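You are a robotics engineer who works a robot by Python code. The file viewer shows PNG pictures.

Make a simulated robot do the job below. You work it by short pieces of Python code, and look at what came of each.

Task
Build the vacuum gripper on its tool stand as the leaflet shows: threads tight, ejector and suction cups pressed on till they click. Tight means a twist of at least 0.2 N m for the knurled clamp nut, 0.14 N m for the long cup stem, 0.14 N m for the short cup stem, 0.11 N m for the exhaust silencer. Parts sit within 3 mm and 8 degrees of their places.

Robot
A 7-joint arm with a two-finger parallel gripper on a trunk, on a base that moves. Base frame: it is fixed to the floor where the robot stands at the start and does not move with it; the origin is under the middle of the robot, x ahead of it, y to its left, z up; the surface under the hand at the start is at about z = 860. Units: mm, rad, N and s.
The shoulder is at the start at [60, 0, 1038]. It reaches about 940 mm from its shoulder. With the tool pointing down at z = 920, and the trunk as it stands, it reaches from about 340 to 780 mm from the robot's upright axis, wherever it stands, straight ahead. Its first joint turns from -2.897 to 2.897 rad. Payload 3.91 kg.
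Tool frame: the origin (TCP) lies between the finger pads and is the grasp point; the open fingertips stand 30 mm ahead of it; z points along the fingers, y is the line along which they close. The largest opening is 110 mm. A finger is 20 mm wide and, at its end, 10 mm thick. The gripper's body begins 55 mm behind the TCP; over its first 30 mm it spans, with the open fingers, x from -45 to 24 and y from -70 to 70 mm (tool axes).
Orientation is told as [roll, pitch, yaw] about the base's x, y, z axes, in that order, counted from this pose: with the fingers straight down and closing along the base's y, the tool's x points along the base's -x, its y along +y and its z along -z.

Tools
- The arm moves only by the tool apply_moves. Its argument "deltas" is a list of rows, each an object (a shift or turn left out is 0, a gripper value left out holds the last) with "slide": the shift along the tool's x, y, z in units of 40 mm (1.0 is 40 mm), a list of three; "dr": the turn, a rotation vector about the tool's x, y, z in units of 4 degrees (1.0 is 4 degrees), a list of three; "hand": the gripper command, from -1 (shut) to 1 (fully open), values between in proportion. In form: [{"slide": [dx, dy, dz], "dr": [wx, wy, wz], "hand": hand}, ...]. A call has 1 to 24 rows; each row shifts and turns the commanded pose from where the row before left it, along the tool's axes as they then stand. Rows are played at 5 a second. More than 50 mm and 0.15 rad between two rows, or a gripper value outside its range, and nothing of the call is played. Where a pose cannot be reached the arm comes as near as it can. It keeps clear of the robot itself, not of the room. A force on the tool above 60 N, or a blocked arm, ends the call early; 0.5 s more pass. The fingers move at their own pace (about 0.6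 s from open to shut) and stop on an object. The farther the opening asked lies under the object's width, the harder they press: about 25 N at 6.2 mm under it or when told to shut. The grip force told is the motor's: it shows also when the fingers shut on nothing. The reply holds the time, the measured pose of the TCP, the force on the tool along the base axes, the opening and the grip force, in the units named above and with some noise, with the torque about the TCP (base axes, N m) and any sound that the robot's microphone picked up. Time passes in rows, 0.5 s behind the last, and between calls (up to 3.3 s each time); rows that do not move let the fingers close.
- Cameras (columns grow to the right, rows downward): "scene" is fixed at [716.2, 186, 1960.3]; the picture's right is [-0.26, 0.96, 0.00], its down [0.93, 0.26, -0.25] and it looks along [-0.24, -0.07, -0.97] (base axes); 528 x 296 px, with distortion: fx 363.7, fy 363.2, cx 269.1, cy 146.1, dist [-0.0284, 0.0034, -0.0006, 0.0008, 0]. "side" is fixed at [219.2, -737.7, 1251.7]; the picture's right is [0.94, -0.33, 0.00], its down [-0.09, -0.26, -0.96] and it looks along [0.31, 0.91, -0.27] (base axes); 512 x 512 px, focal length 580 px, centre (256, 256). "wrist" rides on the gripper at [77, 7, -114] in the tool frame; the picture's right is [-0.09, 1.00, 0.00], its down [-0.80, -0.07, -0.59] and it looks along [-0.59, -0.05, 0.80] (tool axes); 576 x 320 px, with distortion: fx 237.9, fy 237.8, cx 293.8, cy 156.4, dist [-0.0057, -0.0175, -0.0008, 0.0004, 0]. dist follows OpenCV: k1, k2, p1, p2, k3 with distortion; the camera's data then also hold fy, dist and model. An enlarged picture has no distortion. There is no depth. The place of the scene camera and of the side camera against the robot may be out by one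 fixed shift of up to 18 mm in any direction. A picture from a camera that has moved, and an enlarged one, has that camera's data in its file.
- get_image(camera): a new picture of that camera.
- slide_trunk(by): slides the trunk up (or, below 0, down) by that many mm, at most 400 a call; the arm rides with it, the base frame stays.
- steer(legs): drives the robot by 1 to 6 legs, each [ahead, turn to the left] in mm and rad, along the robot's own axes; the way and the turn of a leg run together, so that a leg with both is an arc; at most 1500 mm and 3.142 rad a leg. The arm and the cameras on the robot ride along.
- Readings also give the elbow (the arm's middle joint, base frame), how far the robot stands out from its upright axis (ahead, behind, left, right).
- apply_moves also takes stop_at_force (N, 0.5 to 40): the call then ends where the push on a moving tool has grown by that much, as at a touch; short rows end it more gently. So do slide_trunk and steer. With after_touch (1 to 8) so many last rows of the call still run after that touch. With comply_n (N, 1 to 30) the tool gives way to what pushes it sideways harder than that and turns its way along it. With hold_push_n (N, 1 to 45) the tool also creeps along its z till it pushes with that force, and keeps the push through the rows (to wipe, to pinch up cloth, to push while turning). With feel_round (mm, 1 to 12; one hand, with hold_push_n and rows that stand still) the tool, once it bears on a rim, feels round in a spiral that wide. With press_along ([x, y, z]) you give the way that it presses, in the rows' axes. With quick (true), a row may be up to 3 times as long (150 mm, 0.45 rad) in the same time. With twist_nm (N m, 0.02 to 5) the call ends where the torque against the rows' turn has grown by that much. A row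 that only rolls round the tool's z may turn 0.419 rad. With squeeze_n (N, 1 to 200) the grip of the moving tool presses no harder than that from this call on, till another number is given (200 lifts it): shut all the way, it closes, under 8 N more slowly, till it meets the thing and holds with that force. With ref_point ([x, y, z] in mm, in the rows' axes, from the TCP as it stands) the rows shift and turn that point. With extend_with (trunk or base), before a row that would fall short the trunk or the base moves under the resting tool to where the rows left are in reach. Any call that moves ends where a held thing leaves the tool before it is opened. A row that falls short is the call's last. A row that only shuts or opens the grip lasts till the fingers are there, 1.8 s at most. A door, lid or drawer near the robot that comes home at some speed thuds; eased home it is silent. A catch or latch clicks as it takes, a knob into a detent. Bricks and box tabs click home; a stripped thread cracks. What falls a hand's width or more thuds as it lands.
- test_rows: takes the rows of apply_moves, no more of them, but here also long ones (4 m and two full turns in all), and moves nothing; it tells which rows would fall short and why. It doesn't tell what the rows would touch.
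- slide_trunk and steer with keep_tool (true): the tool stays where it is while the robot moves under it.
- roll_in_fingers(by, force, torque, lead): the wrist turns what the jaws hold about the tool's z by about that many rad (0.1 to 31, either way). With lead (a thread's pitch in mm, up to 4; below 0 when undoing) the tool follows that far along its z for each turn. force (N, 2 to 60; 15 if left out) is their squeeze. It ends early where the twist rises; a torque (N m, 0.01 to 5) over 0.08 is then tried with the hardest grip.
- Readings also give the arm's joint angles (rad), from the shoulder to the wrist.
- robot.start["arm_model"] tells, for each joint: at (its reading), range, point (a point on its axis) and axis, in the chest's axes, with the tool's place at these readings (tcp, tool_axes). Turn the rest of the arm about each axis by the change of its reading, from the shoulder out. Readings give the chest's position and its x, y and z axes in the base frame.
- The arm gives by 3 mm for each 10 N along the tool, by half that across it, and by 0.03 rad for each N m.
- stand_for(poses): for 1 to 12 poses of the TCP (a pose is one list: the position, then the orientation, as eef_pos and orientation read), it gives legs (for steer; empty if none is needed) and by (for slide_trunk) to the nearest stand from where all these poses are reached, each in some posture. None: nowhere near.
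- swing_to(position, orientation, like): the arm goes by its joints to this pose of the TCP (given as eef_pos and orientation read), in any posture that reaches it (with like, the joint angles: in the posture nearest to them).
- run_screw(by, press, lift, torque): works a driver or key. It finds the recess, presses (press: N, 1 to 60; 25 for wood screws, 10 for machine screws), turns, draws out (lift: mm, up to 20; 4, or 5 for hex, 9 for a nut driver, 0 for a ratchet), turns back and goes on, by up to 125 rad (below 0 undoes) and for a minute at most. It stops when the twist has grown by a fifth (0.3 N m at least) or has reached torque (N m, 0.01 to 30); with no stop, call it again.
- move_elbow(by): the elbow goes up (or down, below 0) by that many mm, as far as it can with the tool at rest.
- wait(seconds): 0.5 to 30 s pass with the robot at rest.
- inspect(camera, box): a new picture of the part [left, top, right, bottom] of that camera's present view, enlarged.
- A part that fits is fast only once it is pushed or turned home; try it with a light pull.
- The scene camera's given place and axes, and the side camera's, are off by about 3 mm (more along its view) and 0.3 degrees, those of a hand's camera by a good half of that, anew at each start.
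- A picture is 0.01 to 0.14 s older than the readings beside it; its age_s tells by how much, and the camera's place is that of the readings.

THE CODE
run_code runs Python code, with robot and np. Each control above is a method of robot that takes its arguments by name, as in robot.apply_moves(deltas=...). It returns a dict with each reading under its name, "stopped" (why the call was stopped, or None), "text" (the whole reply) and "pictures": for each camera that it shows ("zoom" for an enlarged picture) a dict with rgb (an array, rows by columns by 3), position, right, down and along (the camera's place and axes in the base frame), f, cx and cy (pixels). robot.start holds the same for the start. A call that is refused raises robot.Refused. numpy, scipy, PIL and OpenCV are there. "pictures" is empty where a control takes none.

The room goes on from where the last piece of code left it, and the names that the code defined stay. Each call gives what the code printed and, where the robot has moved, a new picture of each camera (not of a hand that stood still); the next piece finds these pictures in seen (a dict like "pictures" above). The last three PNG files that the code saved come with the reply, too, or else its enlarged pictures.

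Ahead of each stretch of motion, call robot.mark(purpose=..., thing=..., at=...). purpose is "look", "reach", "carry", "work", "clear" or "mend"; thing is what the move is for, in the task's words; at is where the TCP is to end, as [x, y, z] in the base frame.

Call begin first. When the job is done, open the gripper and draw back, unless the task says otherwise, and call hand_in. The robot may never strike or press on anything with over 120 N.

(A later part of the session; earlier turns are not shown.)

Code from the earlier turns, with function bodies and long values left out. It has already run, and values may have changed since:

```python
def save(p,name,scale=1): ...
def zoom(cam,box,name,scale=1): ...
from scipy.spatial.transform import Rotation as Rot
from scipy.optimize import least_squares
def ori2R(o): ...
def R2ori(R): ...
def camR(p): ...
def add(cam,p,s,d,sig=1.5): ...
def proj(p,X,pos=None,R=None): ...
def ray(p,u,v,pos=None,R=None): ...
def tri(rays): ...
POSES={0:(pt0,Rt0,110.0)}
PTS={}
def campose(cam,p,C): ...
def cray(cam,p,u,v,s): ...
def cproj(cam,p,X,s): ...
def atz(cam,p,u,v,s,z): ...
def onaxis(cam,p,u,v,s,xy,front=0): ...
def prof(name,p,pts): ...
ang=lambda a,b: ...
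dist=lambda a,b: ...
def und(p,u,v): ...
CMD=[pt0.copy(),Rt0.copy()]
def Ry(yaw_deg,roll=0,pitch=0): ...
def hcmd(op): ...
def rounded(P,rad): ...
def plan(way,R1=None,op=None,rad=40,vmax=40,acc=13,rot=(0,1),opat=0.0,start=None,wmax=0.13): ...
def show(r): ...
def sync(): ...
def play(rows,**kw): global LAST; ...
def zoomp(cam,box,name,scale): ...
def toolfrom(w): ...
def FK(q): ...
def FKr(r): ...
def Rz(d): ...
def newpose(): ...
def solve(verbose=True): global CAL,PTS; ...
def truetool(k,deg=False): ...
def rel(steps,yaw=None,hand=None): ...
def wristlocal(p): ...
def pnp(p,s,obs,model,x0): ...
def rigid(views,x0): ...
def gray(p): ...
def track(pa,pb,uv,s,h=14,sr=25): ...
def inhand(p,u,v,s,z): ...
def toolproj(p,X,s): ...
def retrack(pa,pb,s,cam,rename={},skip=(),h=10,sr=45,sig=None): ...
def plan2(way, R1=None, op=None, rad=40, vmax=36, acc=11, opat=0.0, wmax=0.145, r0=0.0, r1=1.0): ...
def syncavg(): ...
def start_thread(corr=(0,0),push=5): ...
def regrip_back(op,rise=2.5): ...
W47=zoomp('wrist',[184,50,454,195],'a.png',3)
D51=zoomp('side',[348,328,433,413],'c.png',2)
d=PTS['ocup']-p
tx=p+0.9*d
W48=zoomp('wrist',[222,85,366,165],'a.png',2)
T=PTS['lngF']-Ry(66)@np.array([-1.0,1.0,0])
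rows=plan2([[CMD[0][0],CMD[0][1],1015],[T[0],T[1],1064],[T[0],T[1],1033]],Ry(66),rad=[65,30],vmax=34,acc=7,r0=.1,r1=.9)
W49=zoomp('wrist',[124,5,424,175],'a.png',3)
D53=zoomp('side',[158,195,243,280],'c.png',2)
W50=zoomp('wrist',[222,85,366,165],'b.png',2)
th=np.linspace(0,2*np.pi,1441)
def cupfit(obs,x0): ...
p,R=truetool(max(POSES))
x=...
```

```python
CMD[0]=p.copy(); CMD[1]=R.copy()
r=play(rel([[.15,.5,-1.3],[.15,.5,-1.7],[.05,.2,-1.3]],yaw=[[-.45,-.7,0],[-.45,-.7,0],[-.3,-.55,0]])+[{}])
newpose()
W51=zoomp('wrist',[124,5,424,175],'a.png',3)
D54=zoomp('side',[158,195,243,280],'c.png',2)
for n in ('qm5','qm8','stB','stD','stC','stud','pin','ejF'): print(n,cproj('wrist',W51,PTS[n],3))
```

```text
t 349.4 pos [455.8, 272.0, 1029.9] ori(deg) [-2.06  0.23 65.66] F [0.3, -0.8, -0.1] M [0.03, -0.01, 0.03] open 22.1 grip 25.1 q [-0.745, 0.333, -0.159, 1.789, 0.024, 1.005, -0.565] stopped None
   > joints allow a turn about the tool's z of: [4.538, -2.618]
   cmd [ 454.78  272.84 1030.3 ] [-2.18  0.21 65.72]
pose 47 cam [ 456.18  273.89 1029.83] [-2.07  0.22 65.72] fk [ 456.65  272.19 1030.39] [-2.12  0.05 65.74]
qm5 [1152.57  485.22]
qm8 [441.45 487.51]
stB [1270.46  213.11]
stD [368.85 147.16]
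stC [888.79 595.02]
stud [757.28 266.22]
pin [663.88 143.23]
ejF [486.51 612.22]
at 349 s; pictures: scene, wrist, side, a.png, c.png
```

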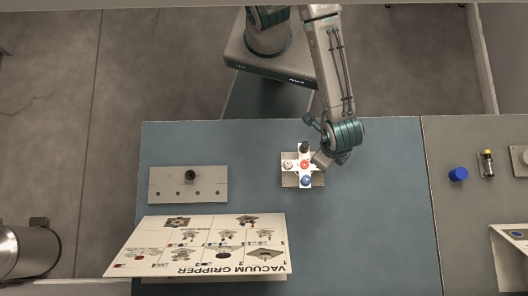

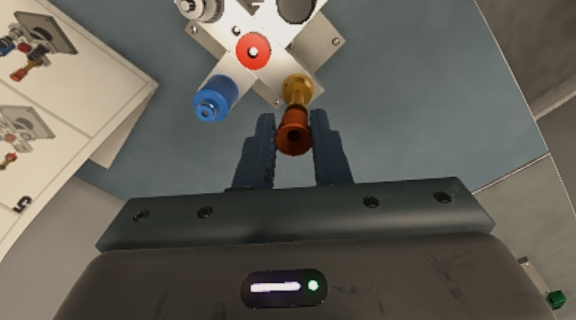

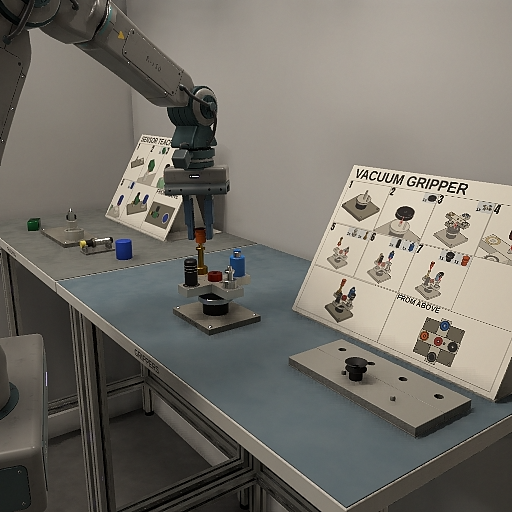

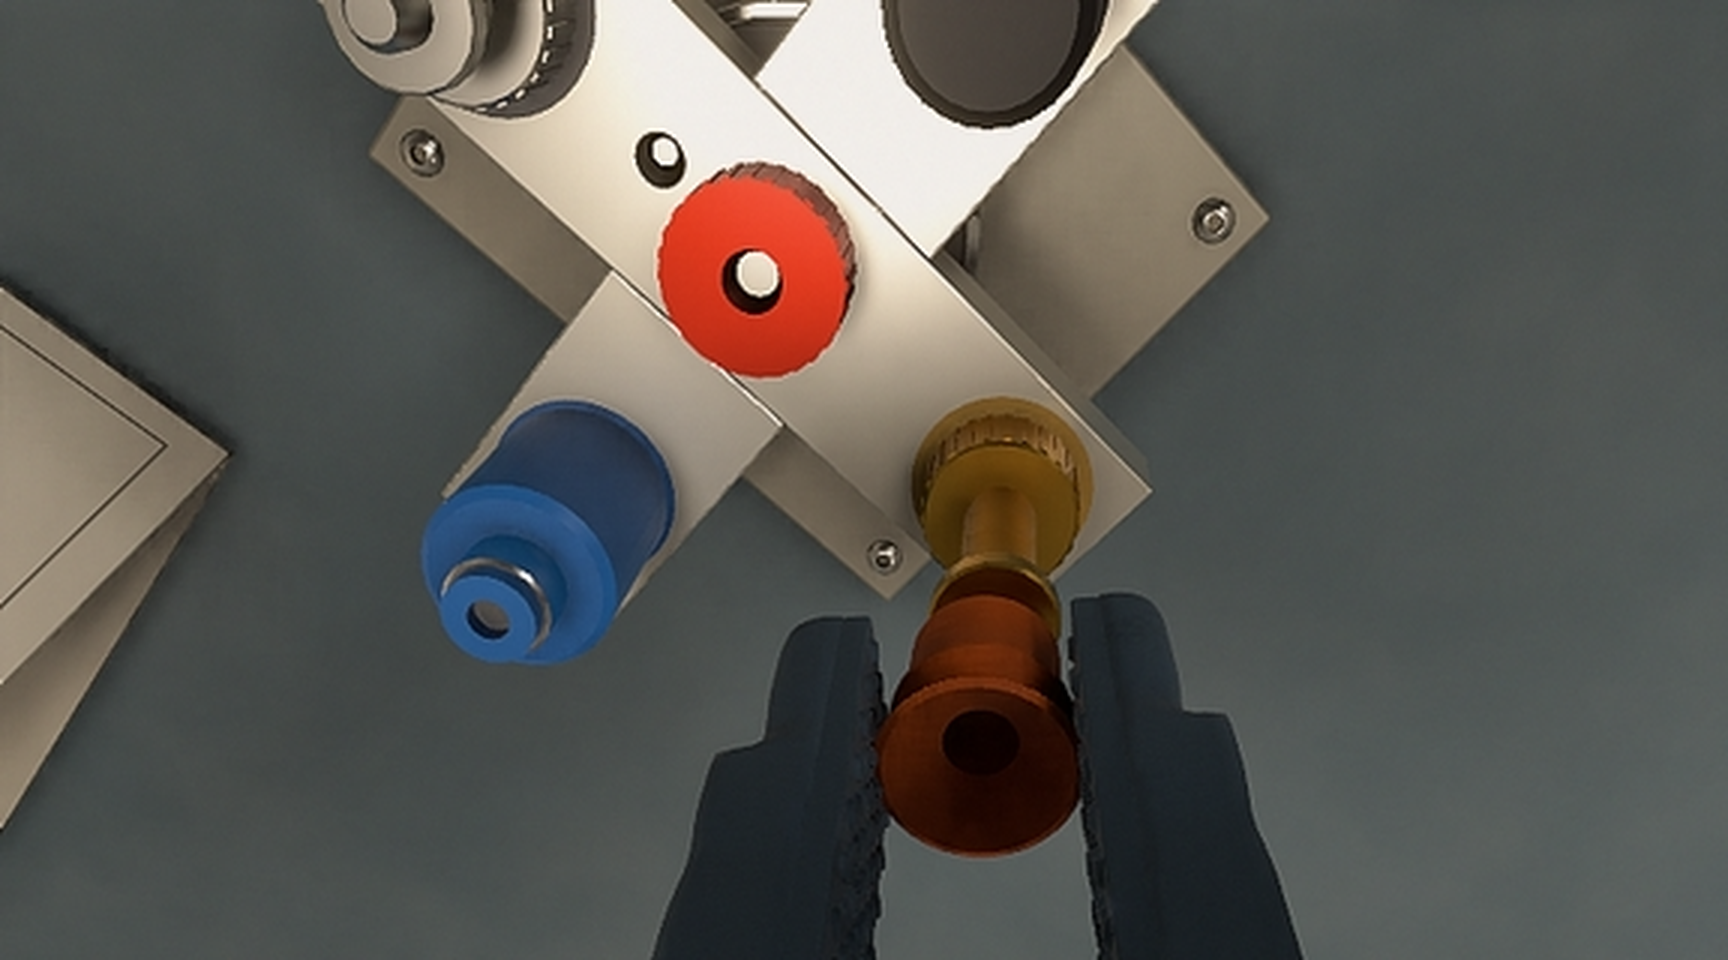

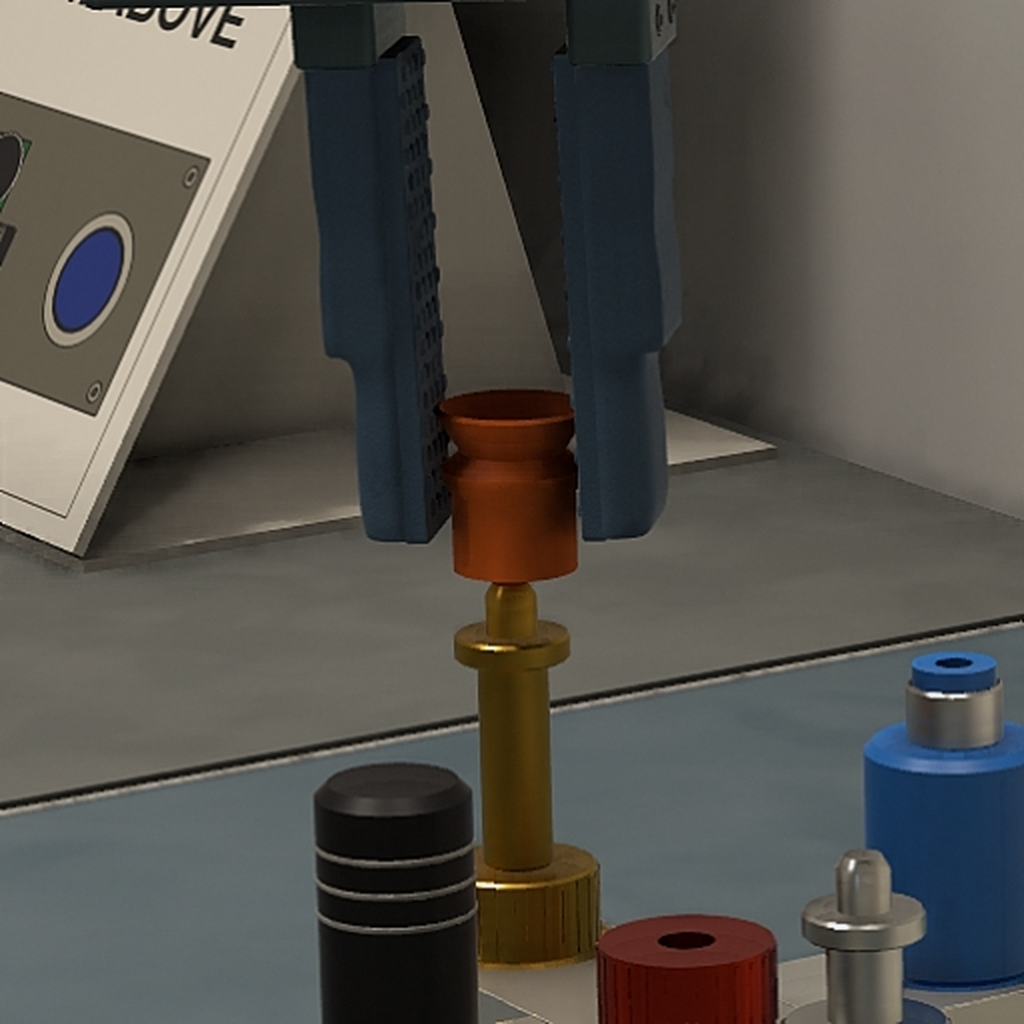

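```python
add('wrist',W51,3,dict(qm5=(1152,491),qm8=(443,494),stB=(1270,217),stD=(369,153),stC=(890,599),stud=(758,273),pin=(665,151),ejF=(488,619)),1.5)
solve(['lngF'])
p,R=truetool(max(POSES)); base=p+R@[-1.7,1.0,37.1]; d=PTS['lngF']-base; print(base,d,cproj('side',D54,base,2))
assert np.abs(d[:2]).max()<1.8
steps=[[d[0]*.6,d[1]*.6,-.5],[d[0]*.2,d[1]*.2,-.8]]+[[0,0,-1]]*9
r=play(rel(steps),stop_at_force=5)
D55=zoomp('side',[158,195,243,280],'c.png',2)
```

```text
cost 164.6 888 [ 0.14  0.45  1.16 -1.99  4.35  0.32 -0.26  0.87 -0.06]
bad wrist 1 F-+ [-0.25 -2.95]
lngF [455.81 274.18 990.77]
tool 47 [ 455.78  272.95 1029.76] [-2.06  0.16 65.69]
[456.74 274.27 992.64] [-0.93 -0.09 -1.87] [515.42 569.52]
t 351.8 pos [454.9, 272.6, 1020.3] ori(deg) [-2.06  0.23 65.78] F [1.3, 0.8, 2.0] M [0.03, -0.03, 0.0] open 22.1 grip 24.9 q [-0.744, 0.344, -0.157, 1.805, 0.026, 0.981, -0.565] stopped None
   > joints allow a turn about the tool's z of: [4.538, -2.618]
   cmd [ 454.04  272.76 1020.  ] [-2.18  0.21 65.72]
at 352 s; pictures: scene, wrist, side, c.png
```

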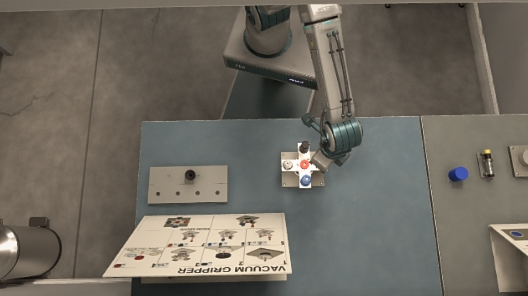

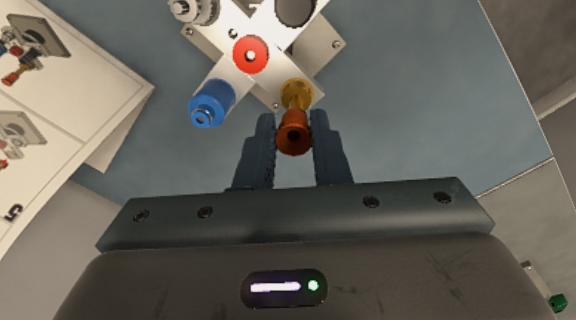

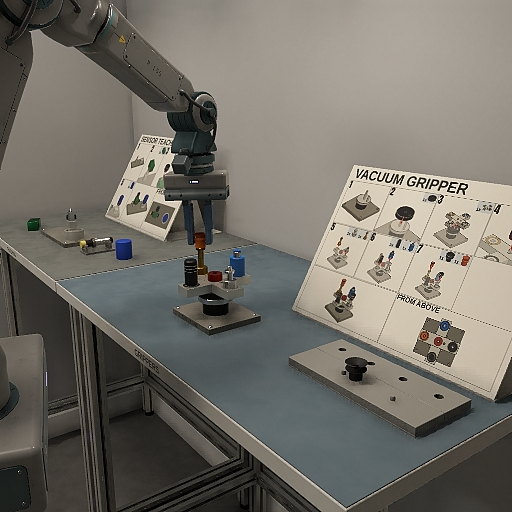

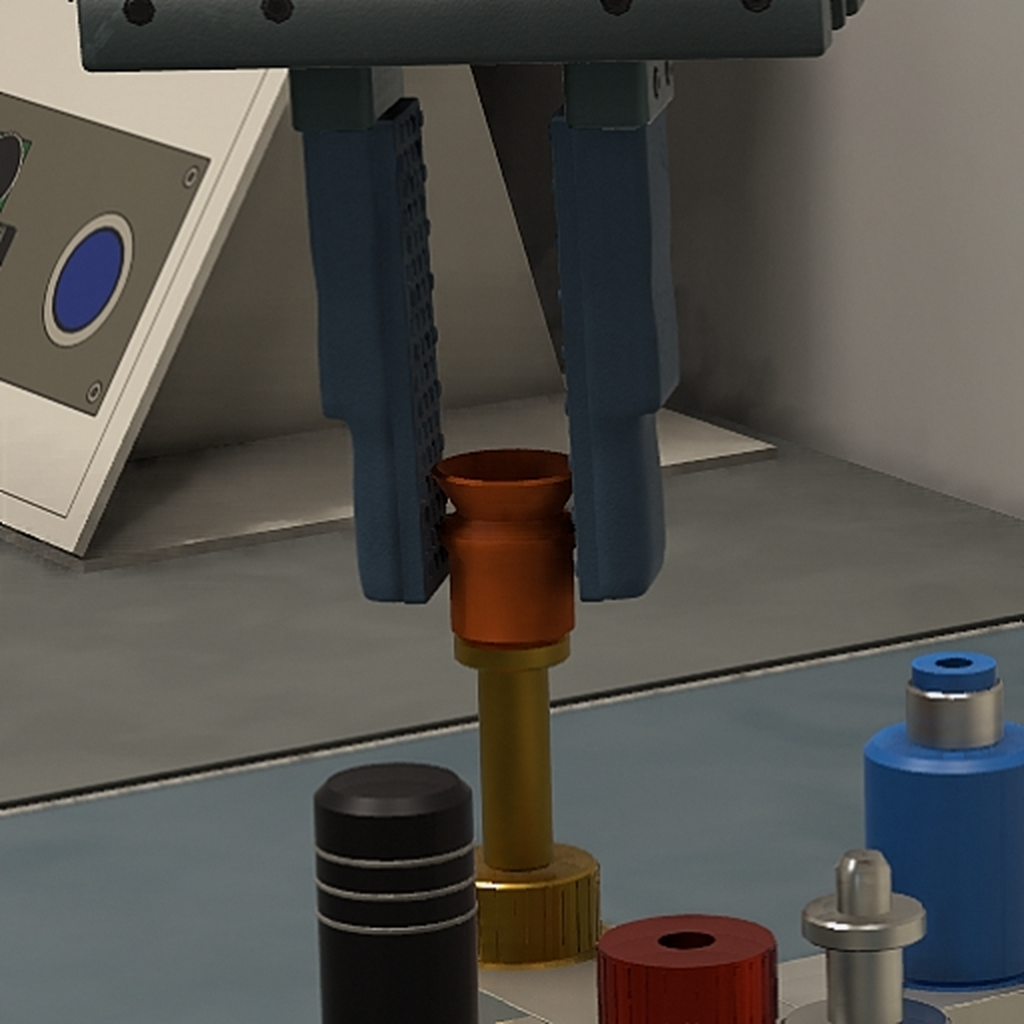

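```python
robot.mark(purpose='work',thing='orange suction cup',at=[455,273,1019.5])
r=play(rel([[0,0,-.8]]*7)+[{},{}],stop_at_force=22)
D56=zoomp('side',[158,195,243,280],'b.png',2)
print(track(D55,D56,(510,520),2,20,15))
if 'heard' in r['text'] and not r['stopped']:
    f=r['mean force'][2]; up=(f+2.6)*0.39; print(f,up)
    r=play(rel([[0,0,up*k] for k in (.28,.28,.2,.14,.1)])+[{},{},{},{}])
    D57=zoomp('side',[158,195,243,280],'c.png',2)
    print(track(D56,D57,(510,524),2,20,15))
```

```text
t 353.7 pos [454.8, 272.4, 1019.7] ori(deg) [-1.95 -0.11 65.83] F [-0.4, 0.3, 13.0] M [0.0, 0.05, -0.07] open 22.1 grip 24.9 q [-0.742, 0.344, -0.155, 1.808, 0.028, 0.974, -0.567] stopped None
   > mean force: [-1.69, 1.54, 12.25]
   > joints allow a turn about the tool's z of: [4.538, -2.618]
   > heard: snap
   cmd [ 454.04  272.76 1014.4 ] [-2.18  0.21 65.72]
(array([0.09, 6.17]), np.float32(0.9526577))
12.25 5.7915
t 355.6 pos [455.0, 272.6, 1019.7] ori(deg) [-1.78  0.23 65.6 ] F [-2.8, -0.1, -2.0] M [0.1, 0.09, -0.03] open 22.1 grip 24.9 q [-0.74, 0.346, -0.154, 1.803, 0.03, 0.984, -0.567] stopped None
   > mean force: [-1.41, 1.69, -0.35]
   > joints allow a turn about the tool's z of: [4.538, -2.618]
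   cmd [ 454.04  272.76 1020.2 ] [-2.18  0.21 65.72]
(array([ 0.95, -0.93]), np.float32(0.9543426))
at 356 s; pictures: scene, wrist, side, b.png, c.png
```

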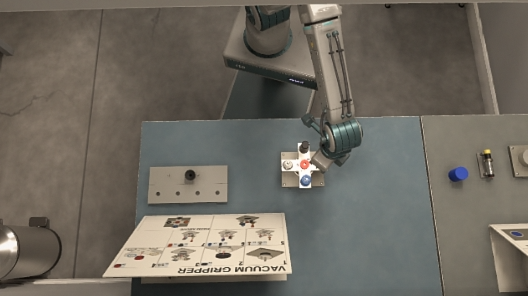

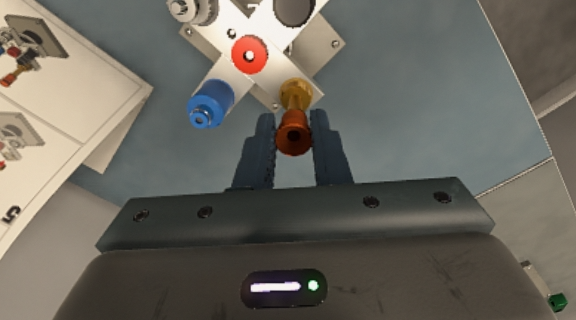

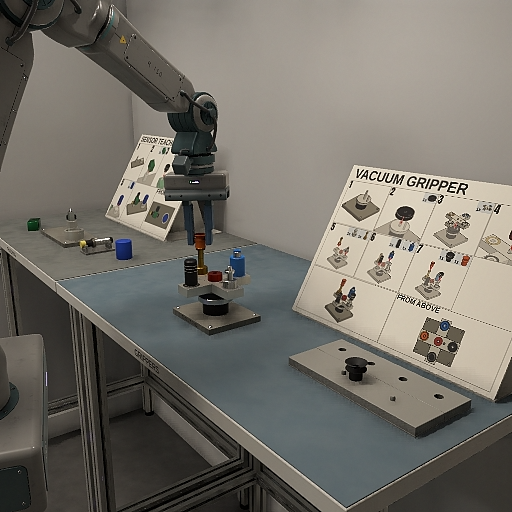

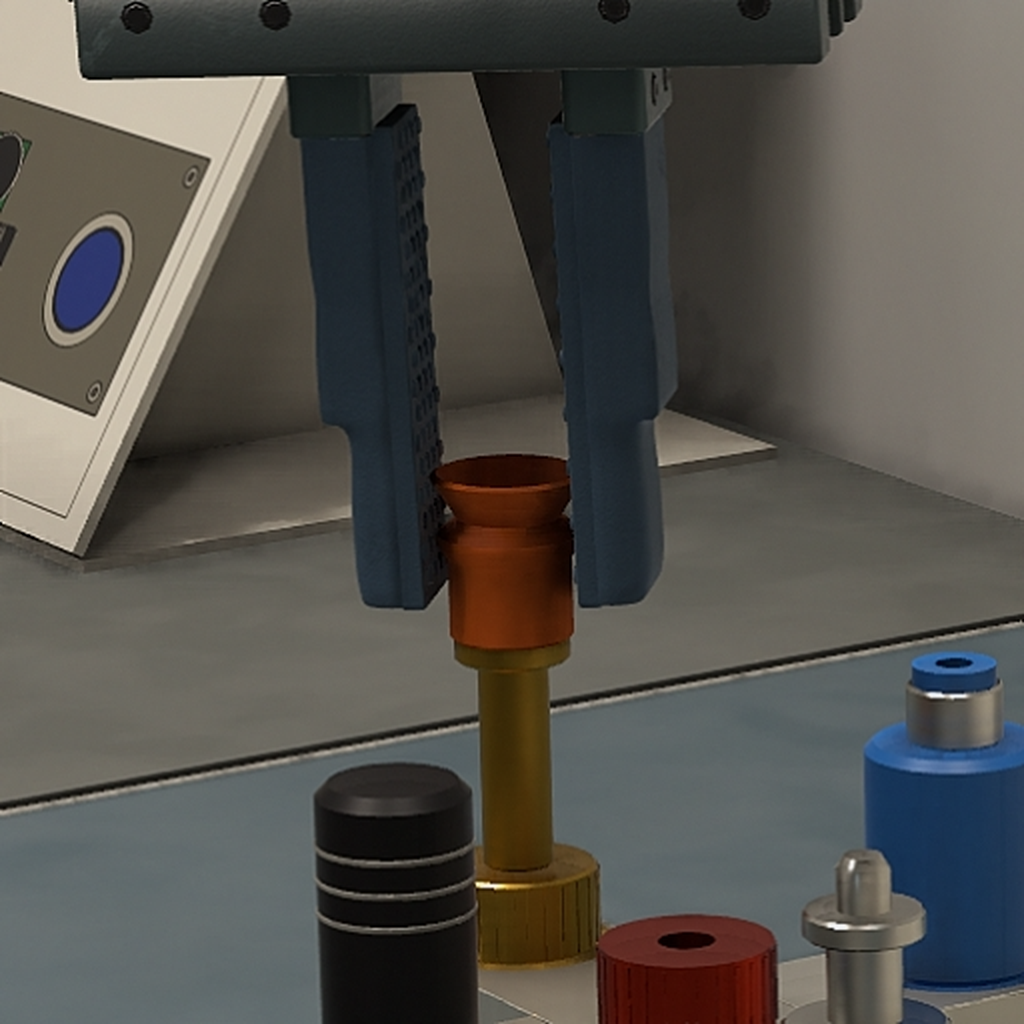

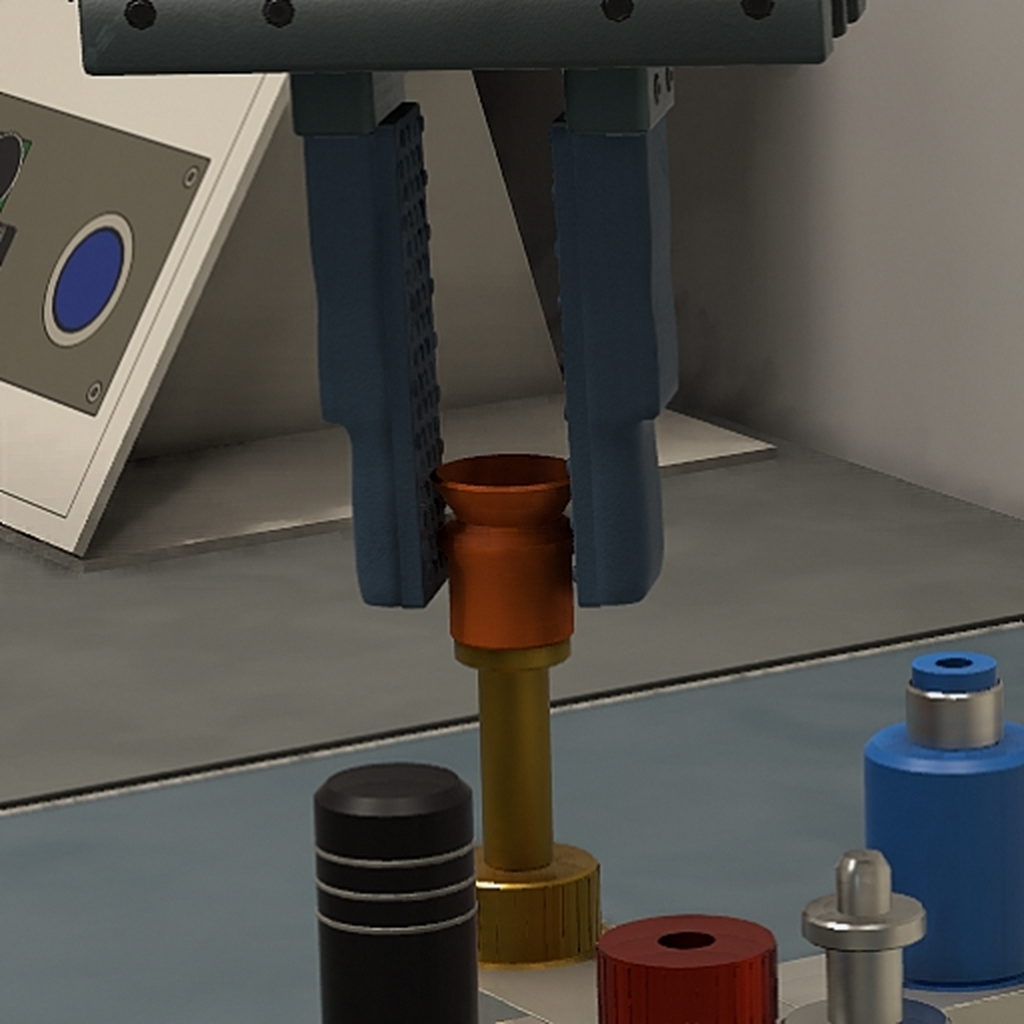

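```python
r=play(rel([[0,0,.5],[0,0,.5]])+[{},{},{},{}])
D58=zoomp('side',[158,195,243,280],None,2)
print(track(D57,D58,(510,524),2,20,15))
```

```text
t 356.9 pos [454.8, 272.6, 1019.7] ori(deg) [-1.89  0.11 65.83] F [-0.4, -1.0, -3.3] M [0.06, 0.12, -0.01] open 22.1 grip 24.8 q [-0.74, 0.346, -0.154, 1.805, 0.028, 0.983, -0.567] stopped None
   > mean force: [-0.65, 0.1, -2.75]
   > joints allow a turn about the tool's z of: [4.538, -2.618]
   cmd [ 454.04  272.76 1021.2 ] [-2.18  0.21 65.72]
(array([-0.8 ,  0.15]), np.float32(0.98412895))
at 357 s; pictures: scene, wrist, side, 314_zoom.png
```

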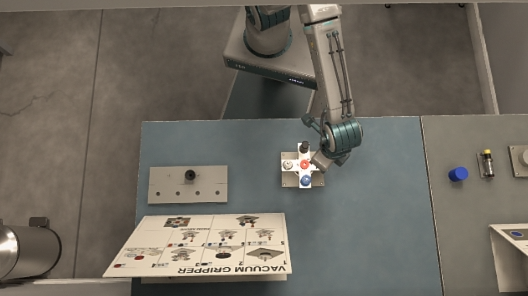

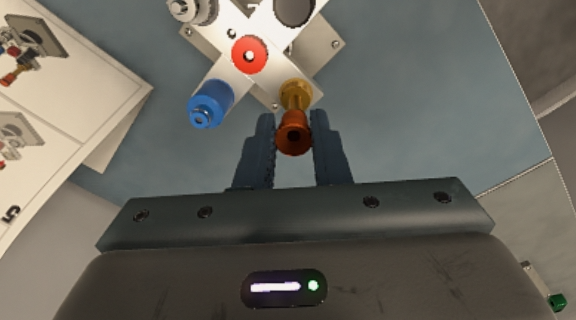

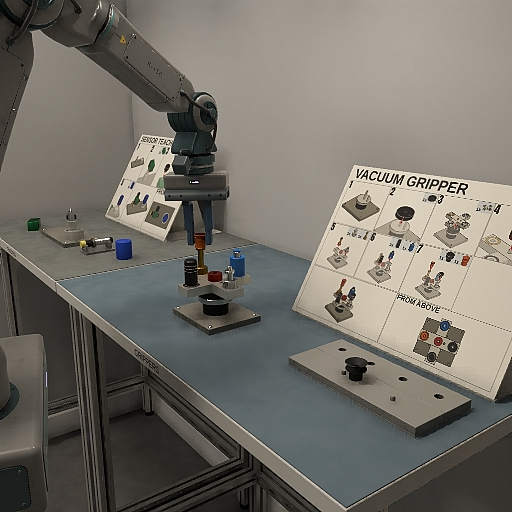

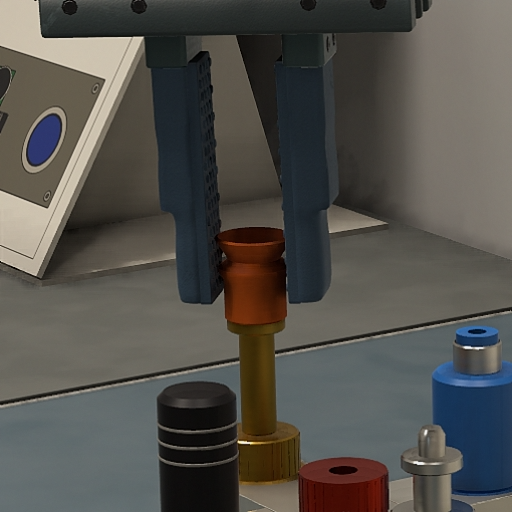

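```python
CMD[0]=np.array([455.0,272.8,1020.6]); CMD[1]=ori2R(np.radians([-2.1,.2,65.8]))
robot.mark(purpose='clear',thing='orange suction cup',at=[455,272.8,1050])
r=play([dict(hand=hcmd(46))])
c=PTS['bcup']-[.7,0,0]
rows=plan2([[CMD[0][0],CMD[0][1],1066],[c[0],c[1],1000],[c[0],c[1],932]],Ry(75),rad=[24,50],r0=.06,r1=.95)
print(len(rows),robot.test_rows(deltas=rows)['text'])
robot.mark(purpose='reach',thing='black suction cup',at=[c[0],c[1],912])
r=play(rows+[{}])
newpose()
W52=zoomp('wrist',[154,30,434,180],'a.png',3)
D59=zoomp('side',[313,312,398,397],'c.png',2)
for n in ('bcup','peg1','peg2','rk1'): print(n,cproj('wrist',W52,PTS[n],3))
```

```text
t 357.5 pos [455.3, 272.7, 1020.6] ori(deg) [-2.12 -0.17 65.83] F [0.2, 0.7, -0.3] M [0.01, 0.03, 0.01] open 46.2 grip 0.0 q [-0.742, 0.34, -0.154, 1.808, 0.024, 0.976, -0.565] stopped None
   > mean force: [-0.24, -0.48, -1.06]
   > joints allow a turn about the tool's z of: [4.538, -2.618]
   cmd [ 455.   272.8 1020.6] [-2.1  0.2 65.8]
17 every row is in reach
t 361.2 pos [584.9, -94.6, 931.3] ori(deg) [-0.11 -0.11 75.11] F [-0.5, 0.1, 0.2] M [-0.01, 0.01, 0.02] open 46.2 grip 0.1 q [-0.028, 0.602, -0.281, 1.688, 0.208, 0.88, -1.649] stopped None
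   > joints allow a turn about the tool's z of: [5.236, -2.269]
   cmd [583.65 -93.24 932.  ] [ 0.  0. 75.]
pose 48 cam [584.75 -92.73 932.4 ] [-0.06  0.02 75.11] fk [584.5  -92.91 931.71] [-0.05 -0.12 75.06]
bcup [863.36 582.86]
peg1 [977.79 605.25]
peg2 [470.34 -30.93]
rk1 [ 179.31 -984.25]
at 361 s; pictures: scene, wrist, side, a.png, c.png
```

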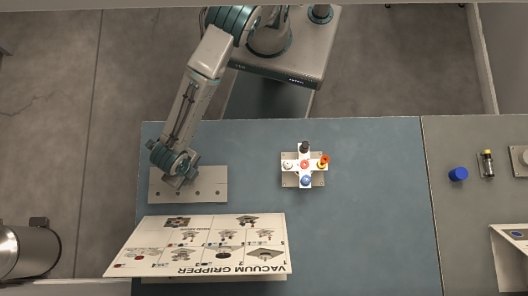

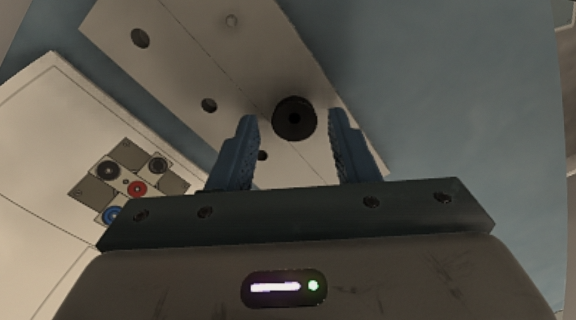

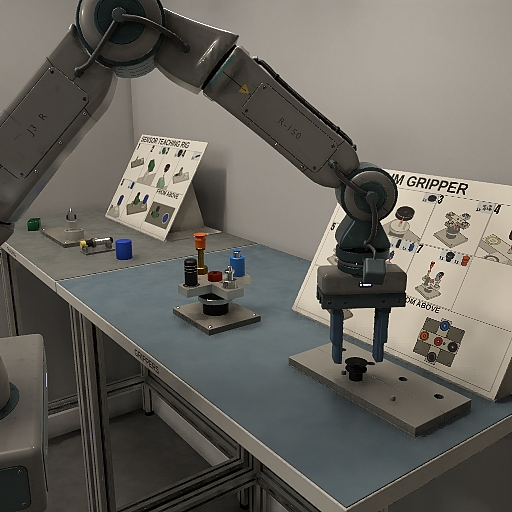

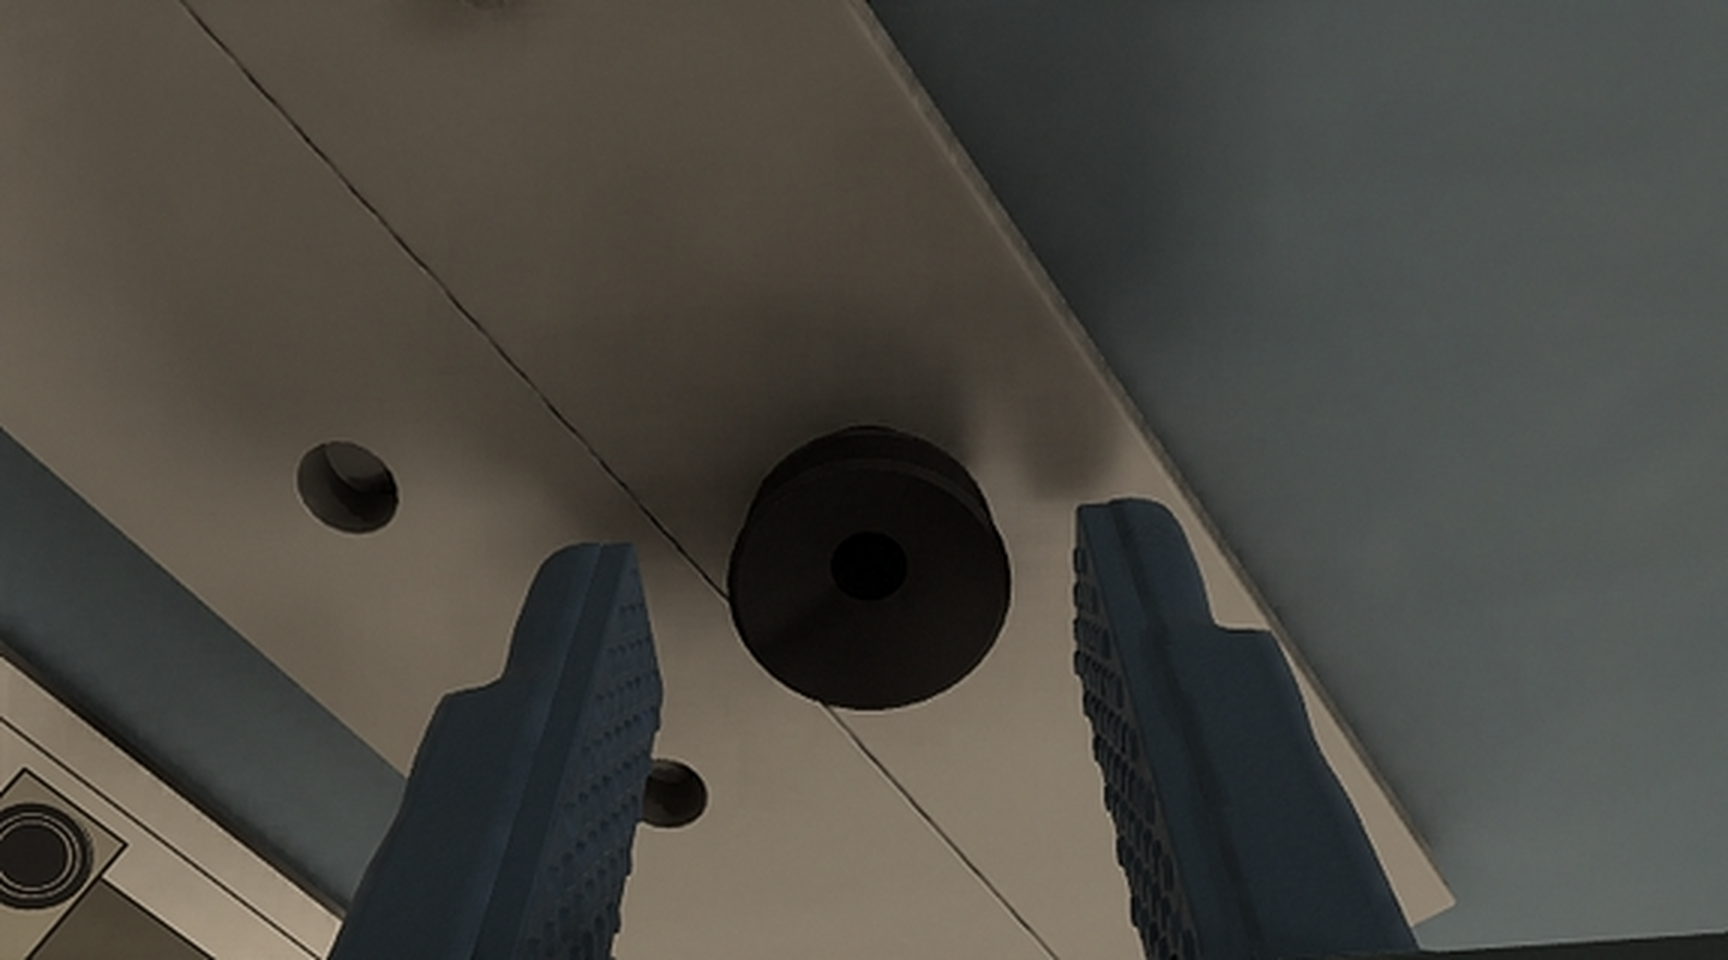

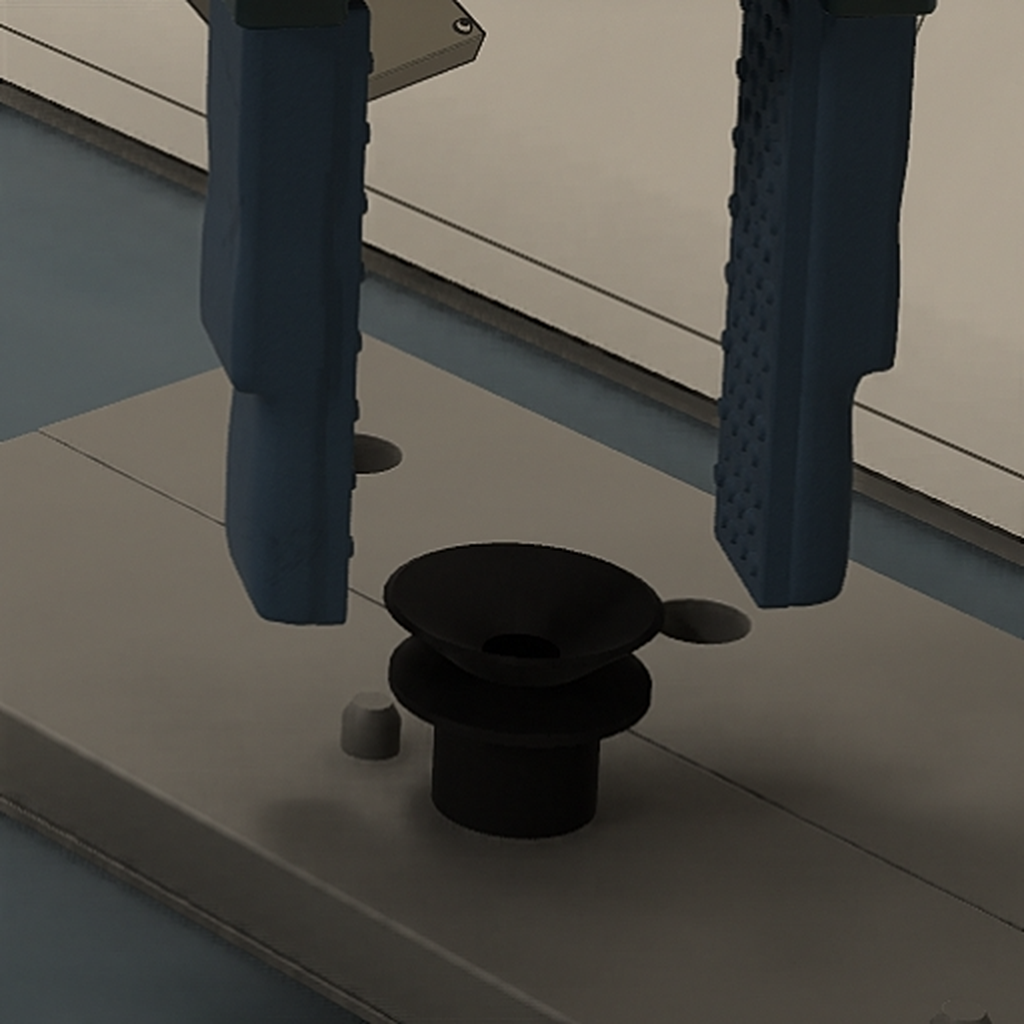

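```python
add('wrist',W52,3,dict(bcup=(869.5,590)),2.5)
add('side',D59,2,{'F++':(346,625),'F+-':(759,608),'F--':(715,541)},2.5)
solve(['bcup'])
p,R=truetool(max(POSES)); d=PTS['bcup']-p; print(d)
assert np.abs(d[:2]).max()<4
CMD[0]=p.copy(); CMD[1]=Ry(75)
tx=p+0.85*d
r=play(plan([[tx[0],tx[1],911.7]],vmax=10,acc=5)+[{},dict(hand=-1),{}])
newpose()
W53=zoomp('wrist',[222,85,366,165],None,2)
def bright(p,name,s): save(dict(rgb=np.clip((np.asarray(p['rgb'])/255.)**0.6*255,0,255).astype(np.uint8)),name,s)
bright(W53,'a.png',2)
D60=zoomp('side',[313,312,398,397],None,2); bright(D60,'c.png',2)
print(toolproj(W53,[0,0,19.3],2))
```

```text
cost 170.5 908 [ 0.13  0.46  1.17 -1.98  4.35  0.4  -0.28  0.87 -0.06]
bad wrist 1 F-+ [-0.27 -3.05]
bcup [584.29 -93.23 898.7 ]
tool 48 [585.1  -93.52 931.63] [-0.07 -0.06 75.09]
[ -0.81   0.28 -32.93]
t 363.0 pos [584.6, -93.1, 911.4] ori(deg) [-0.11 -0.11 75.11] F [-0.2, 0.6, 0.1] M [-0.01, -0.02, 0.04] open 29.9 grip 24.7 q [-0.021, 0.628, -0.269, 1.705, 0.215, 0.834, -1.655] stopped None
   > mean force: [0.03, 0.0, 0.2]
   > joints allow a turn about the tool's z of: [5.236, -2.269]
   cmd [584.41 -93.28 911.7 ] [ 0.  0. 75.]
pose 49 cam [584.38 -91.5  910.94] [-0.18  0.07 75.09] fk [584.14 -92.21 912.52] [-0.19 -0.11 75.14]
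[571.75 382.01]
at 363 s; pictures: scene, wrist, side, a.png, c.png
```

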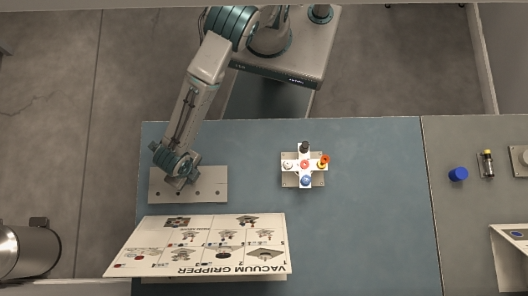

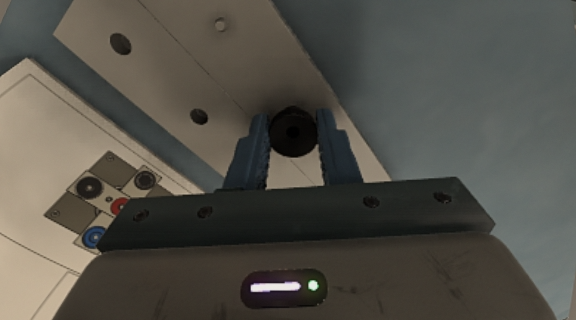

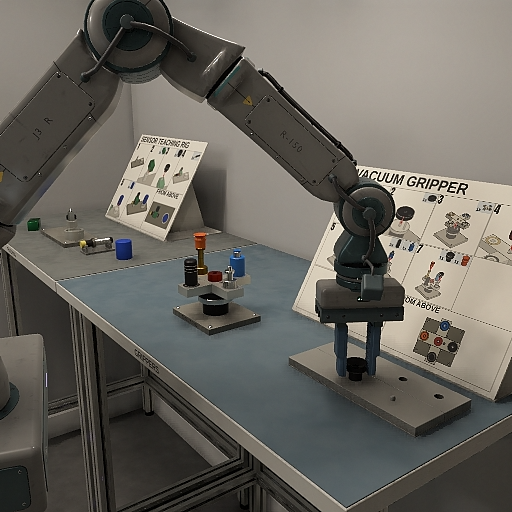

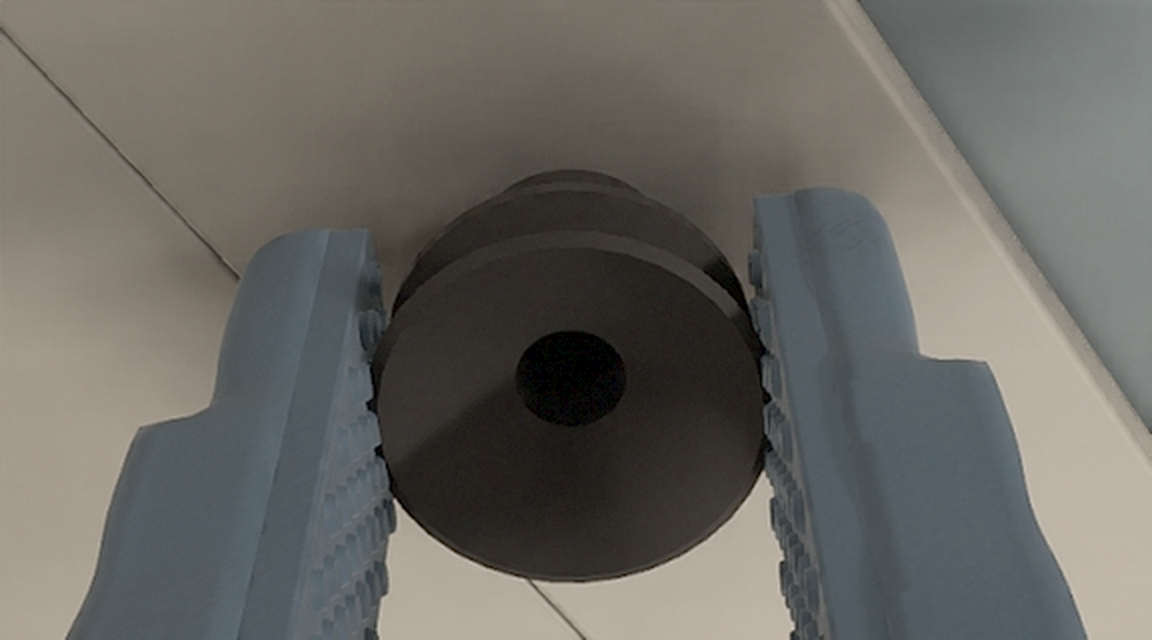

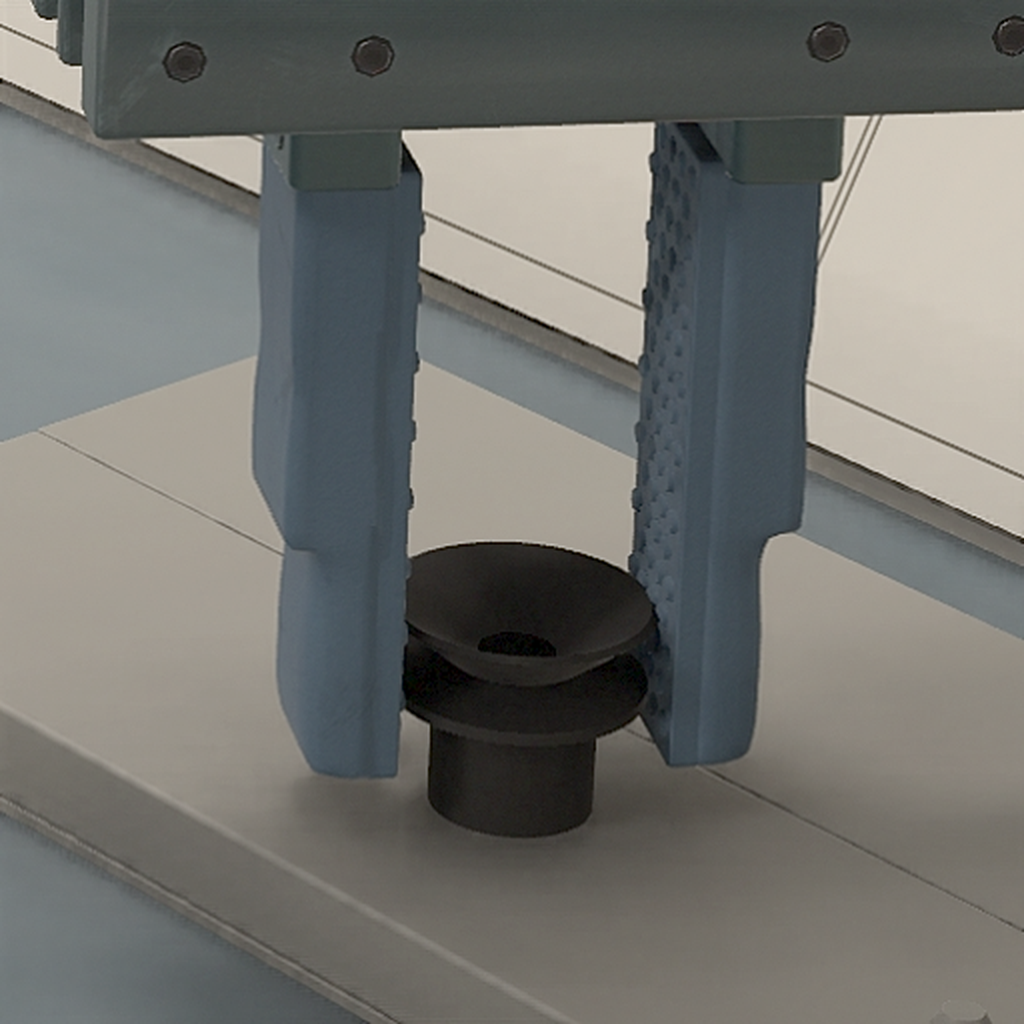

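```python
print(inhand(W53,571,378,2,19.2),inhand(W53,571,169,2,38.2))
T=PTS['shtF']+[.4,.3,0]
robot.mark(purpose='carry',thing='black suction cup',at=[T[0],T[1],1001])
rows=plan2([[CMD[0][0],CMD[0][1],1005],[T[0],T[1],1042],[T[0],T[1],1012.5]],Ry(75),rad=[60,28],vmax=32,acc=7,r0=.1,r1=.9)
print(len(rows))
r=play(rows+[{}])
newpose()
W54=zoomp('wrist',[174,15,474,190],'a.png',3)
D61=zoomp('side',[180,212,265,297],'c.png',2)
for n in ('qm1','qm2','qm3','qm4','qm5','stA','stB','stD'): print(n,cproj('wrist',W54,PTS[n],3))
```

```text
[ 0.44 -0.02 19.2 ] [ 9.82  0.82 38.2 ]
17
t 366.9 pos [482.8, 181.6, 1012.3] ori(deg) [-0.11 -0.11 75.11] F [-0.1, -1.2, -0.4] M [-0.01, -0.02, -0.03] open 29.9 grip 24.7 q [-0.581, 0.316, -0.213, 1.876, 0.08, 0.955, -0.979] stopped None
   > joints allow a turn about the tool's z of: [4.887, -2.269]
   cmd [ 484.42  180.44 1012.5 ] [ 0.  0. 75.]
pose 50 cam [ 481.24  182.1  1013.23] [-0.03  0.07 75.13] fk [ 482.73  181.1  1013.49] [-0.15 -0.06 75.13]
qm1 [516.64 421.08]
qm2 [690.58 287.68]
qm3 [1153.88  359.36]
qm4 [1240.54  521.05]
qm5 [1098.84  852.28]
stA [868.5   65.66]
stB [1178.01  588.8 ]
stD [419.63 426.2 ]
at 367 s; pictures: scene, wrist, side, a.png, c.png
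```

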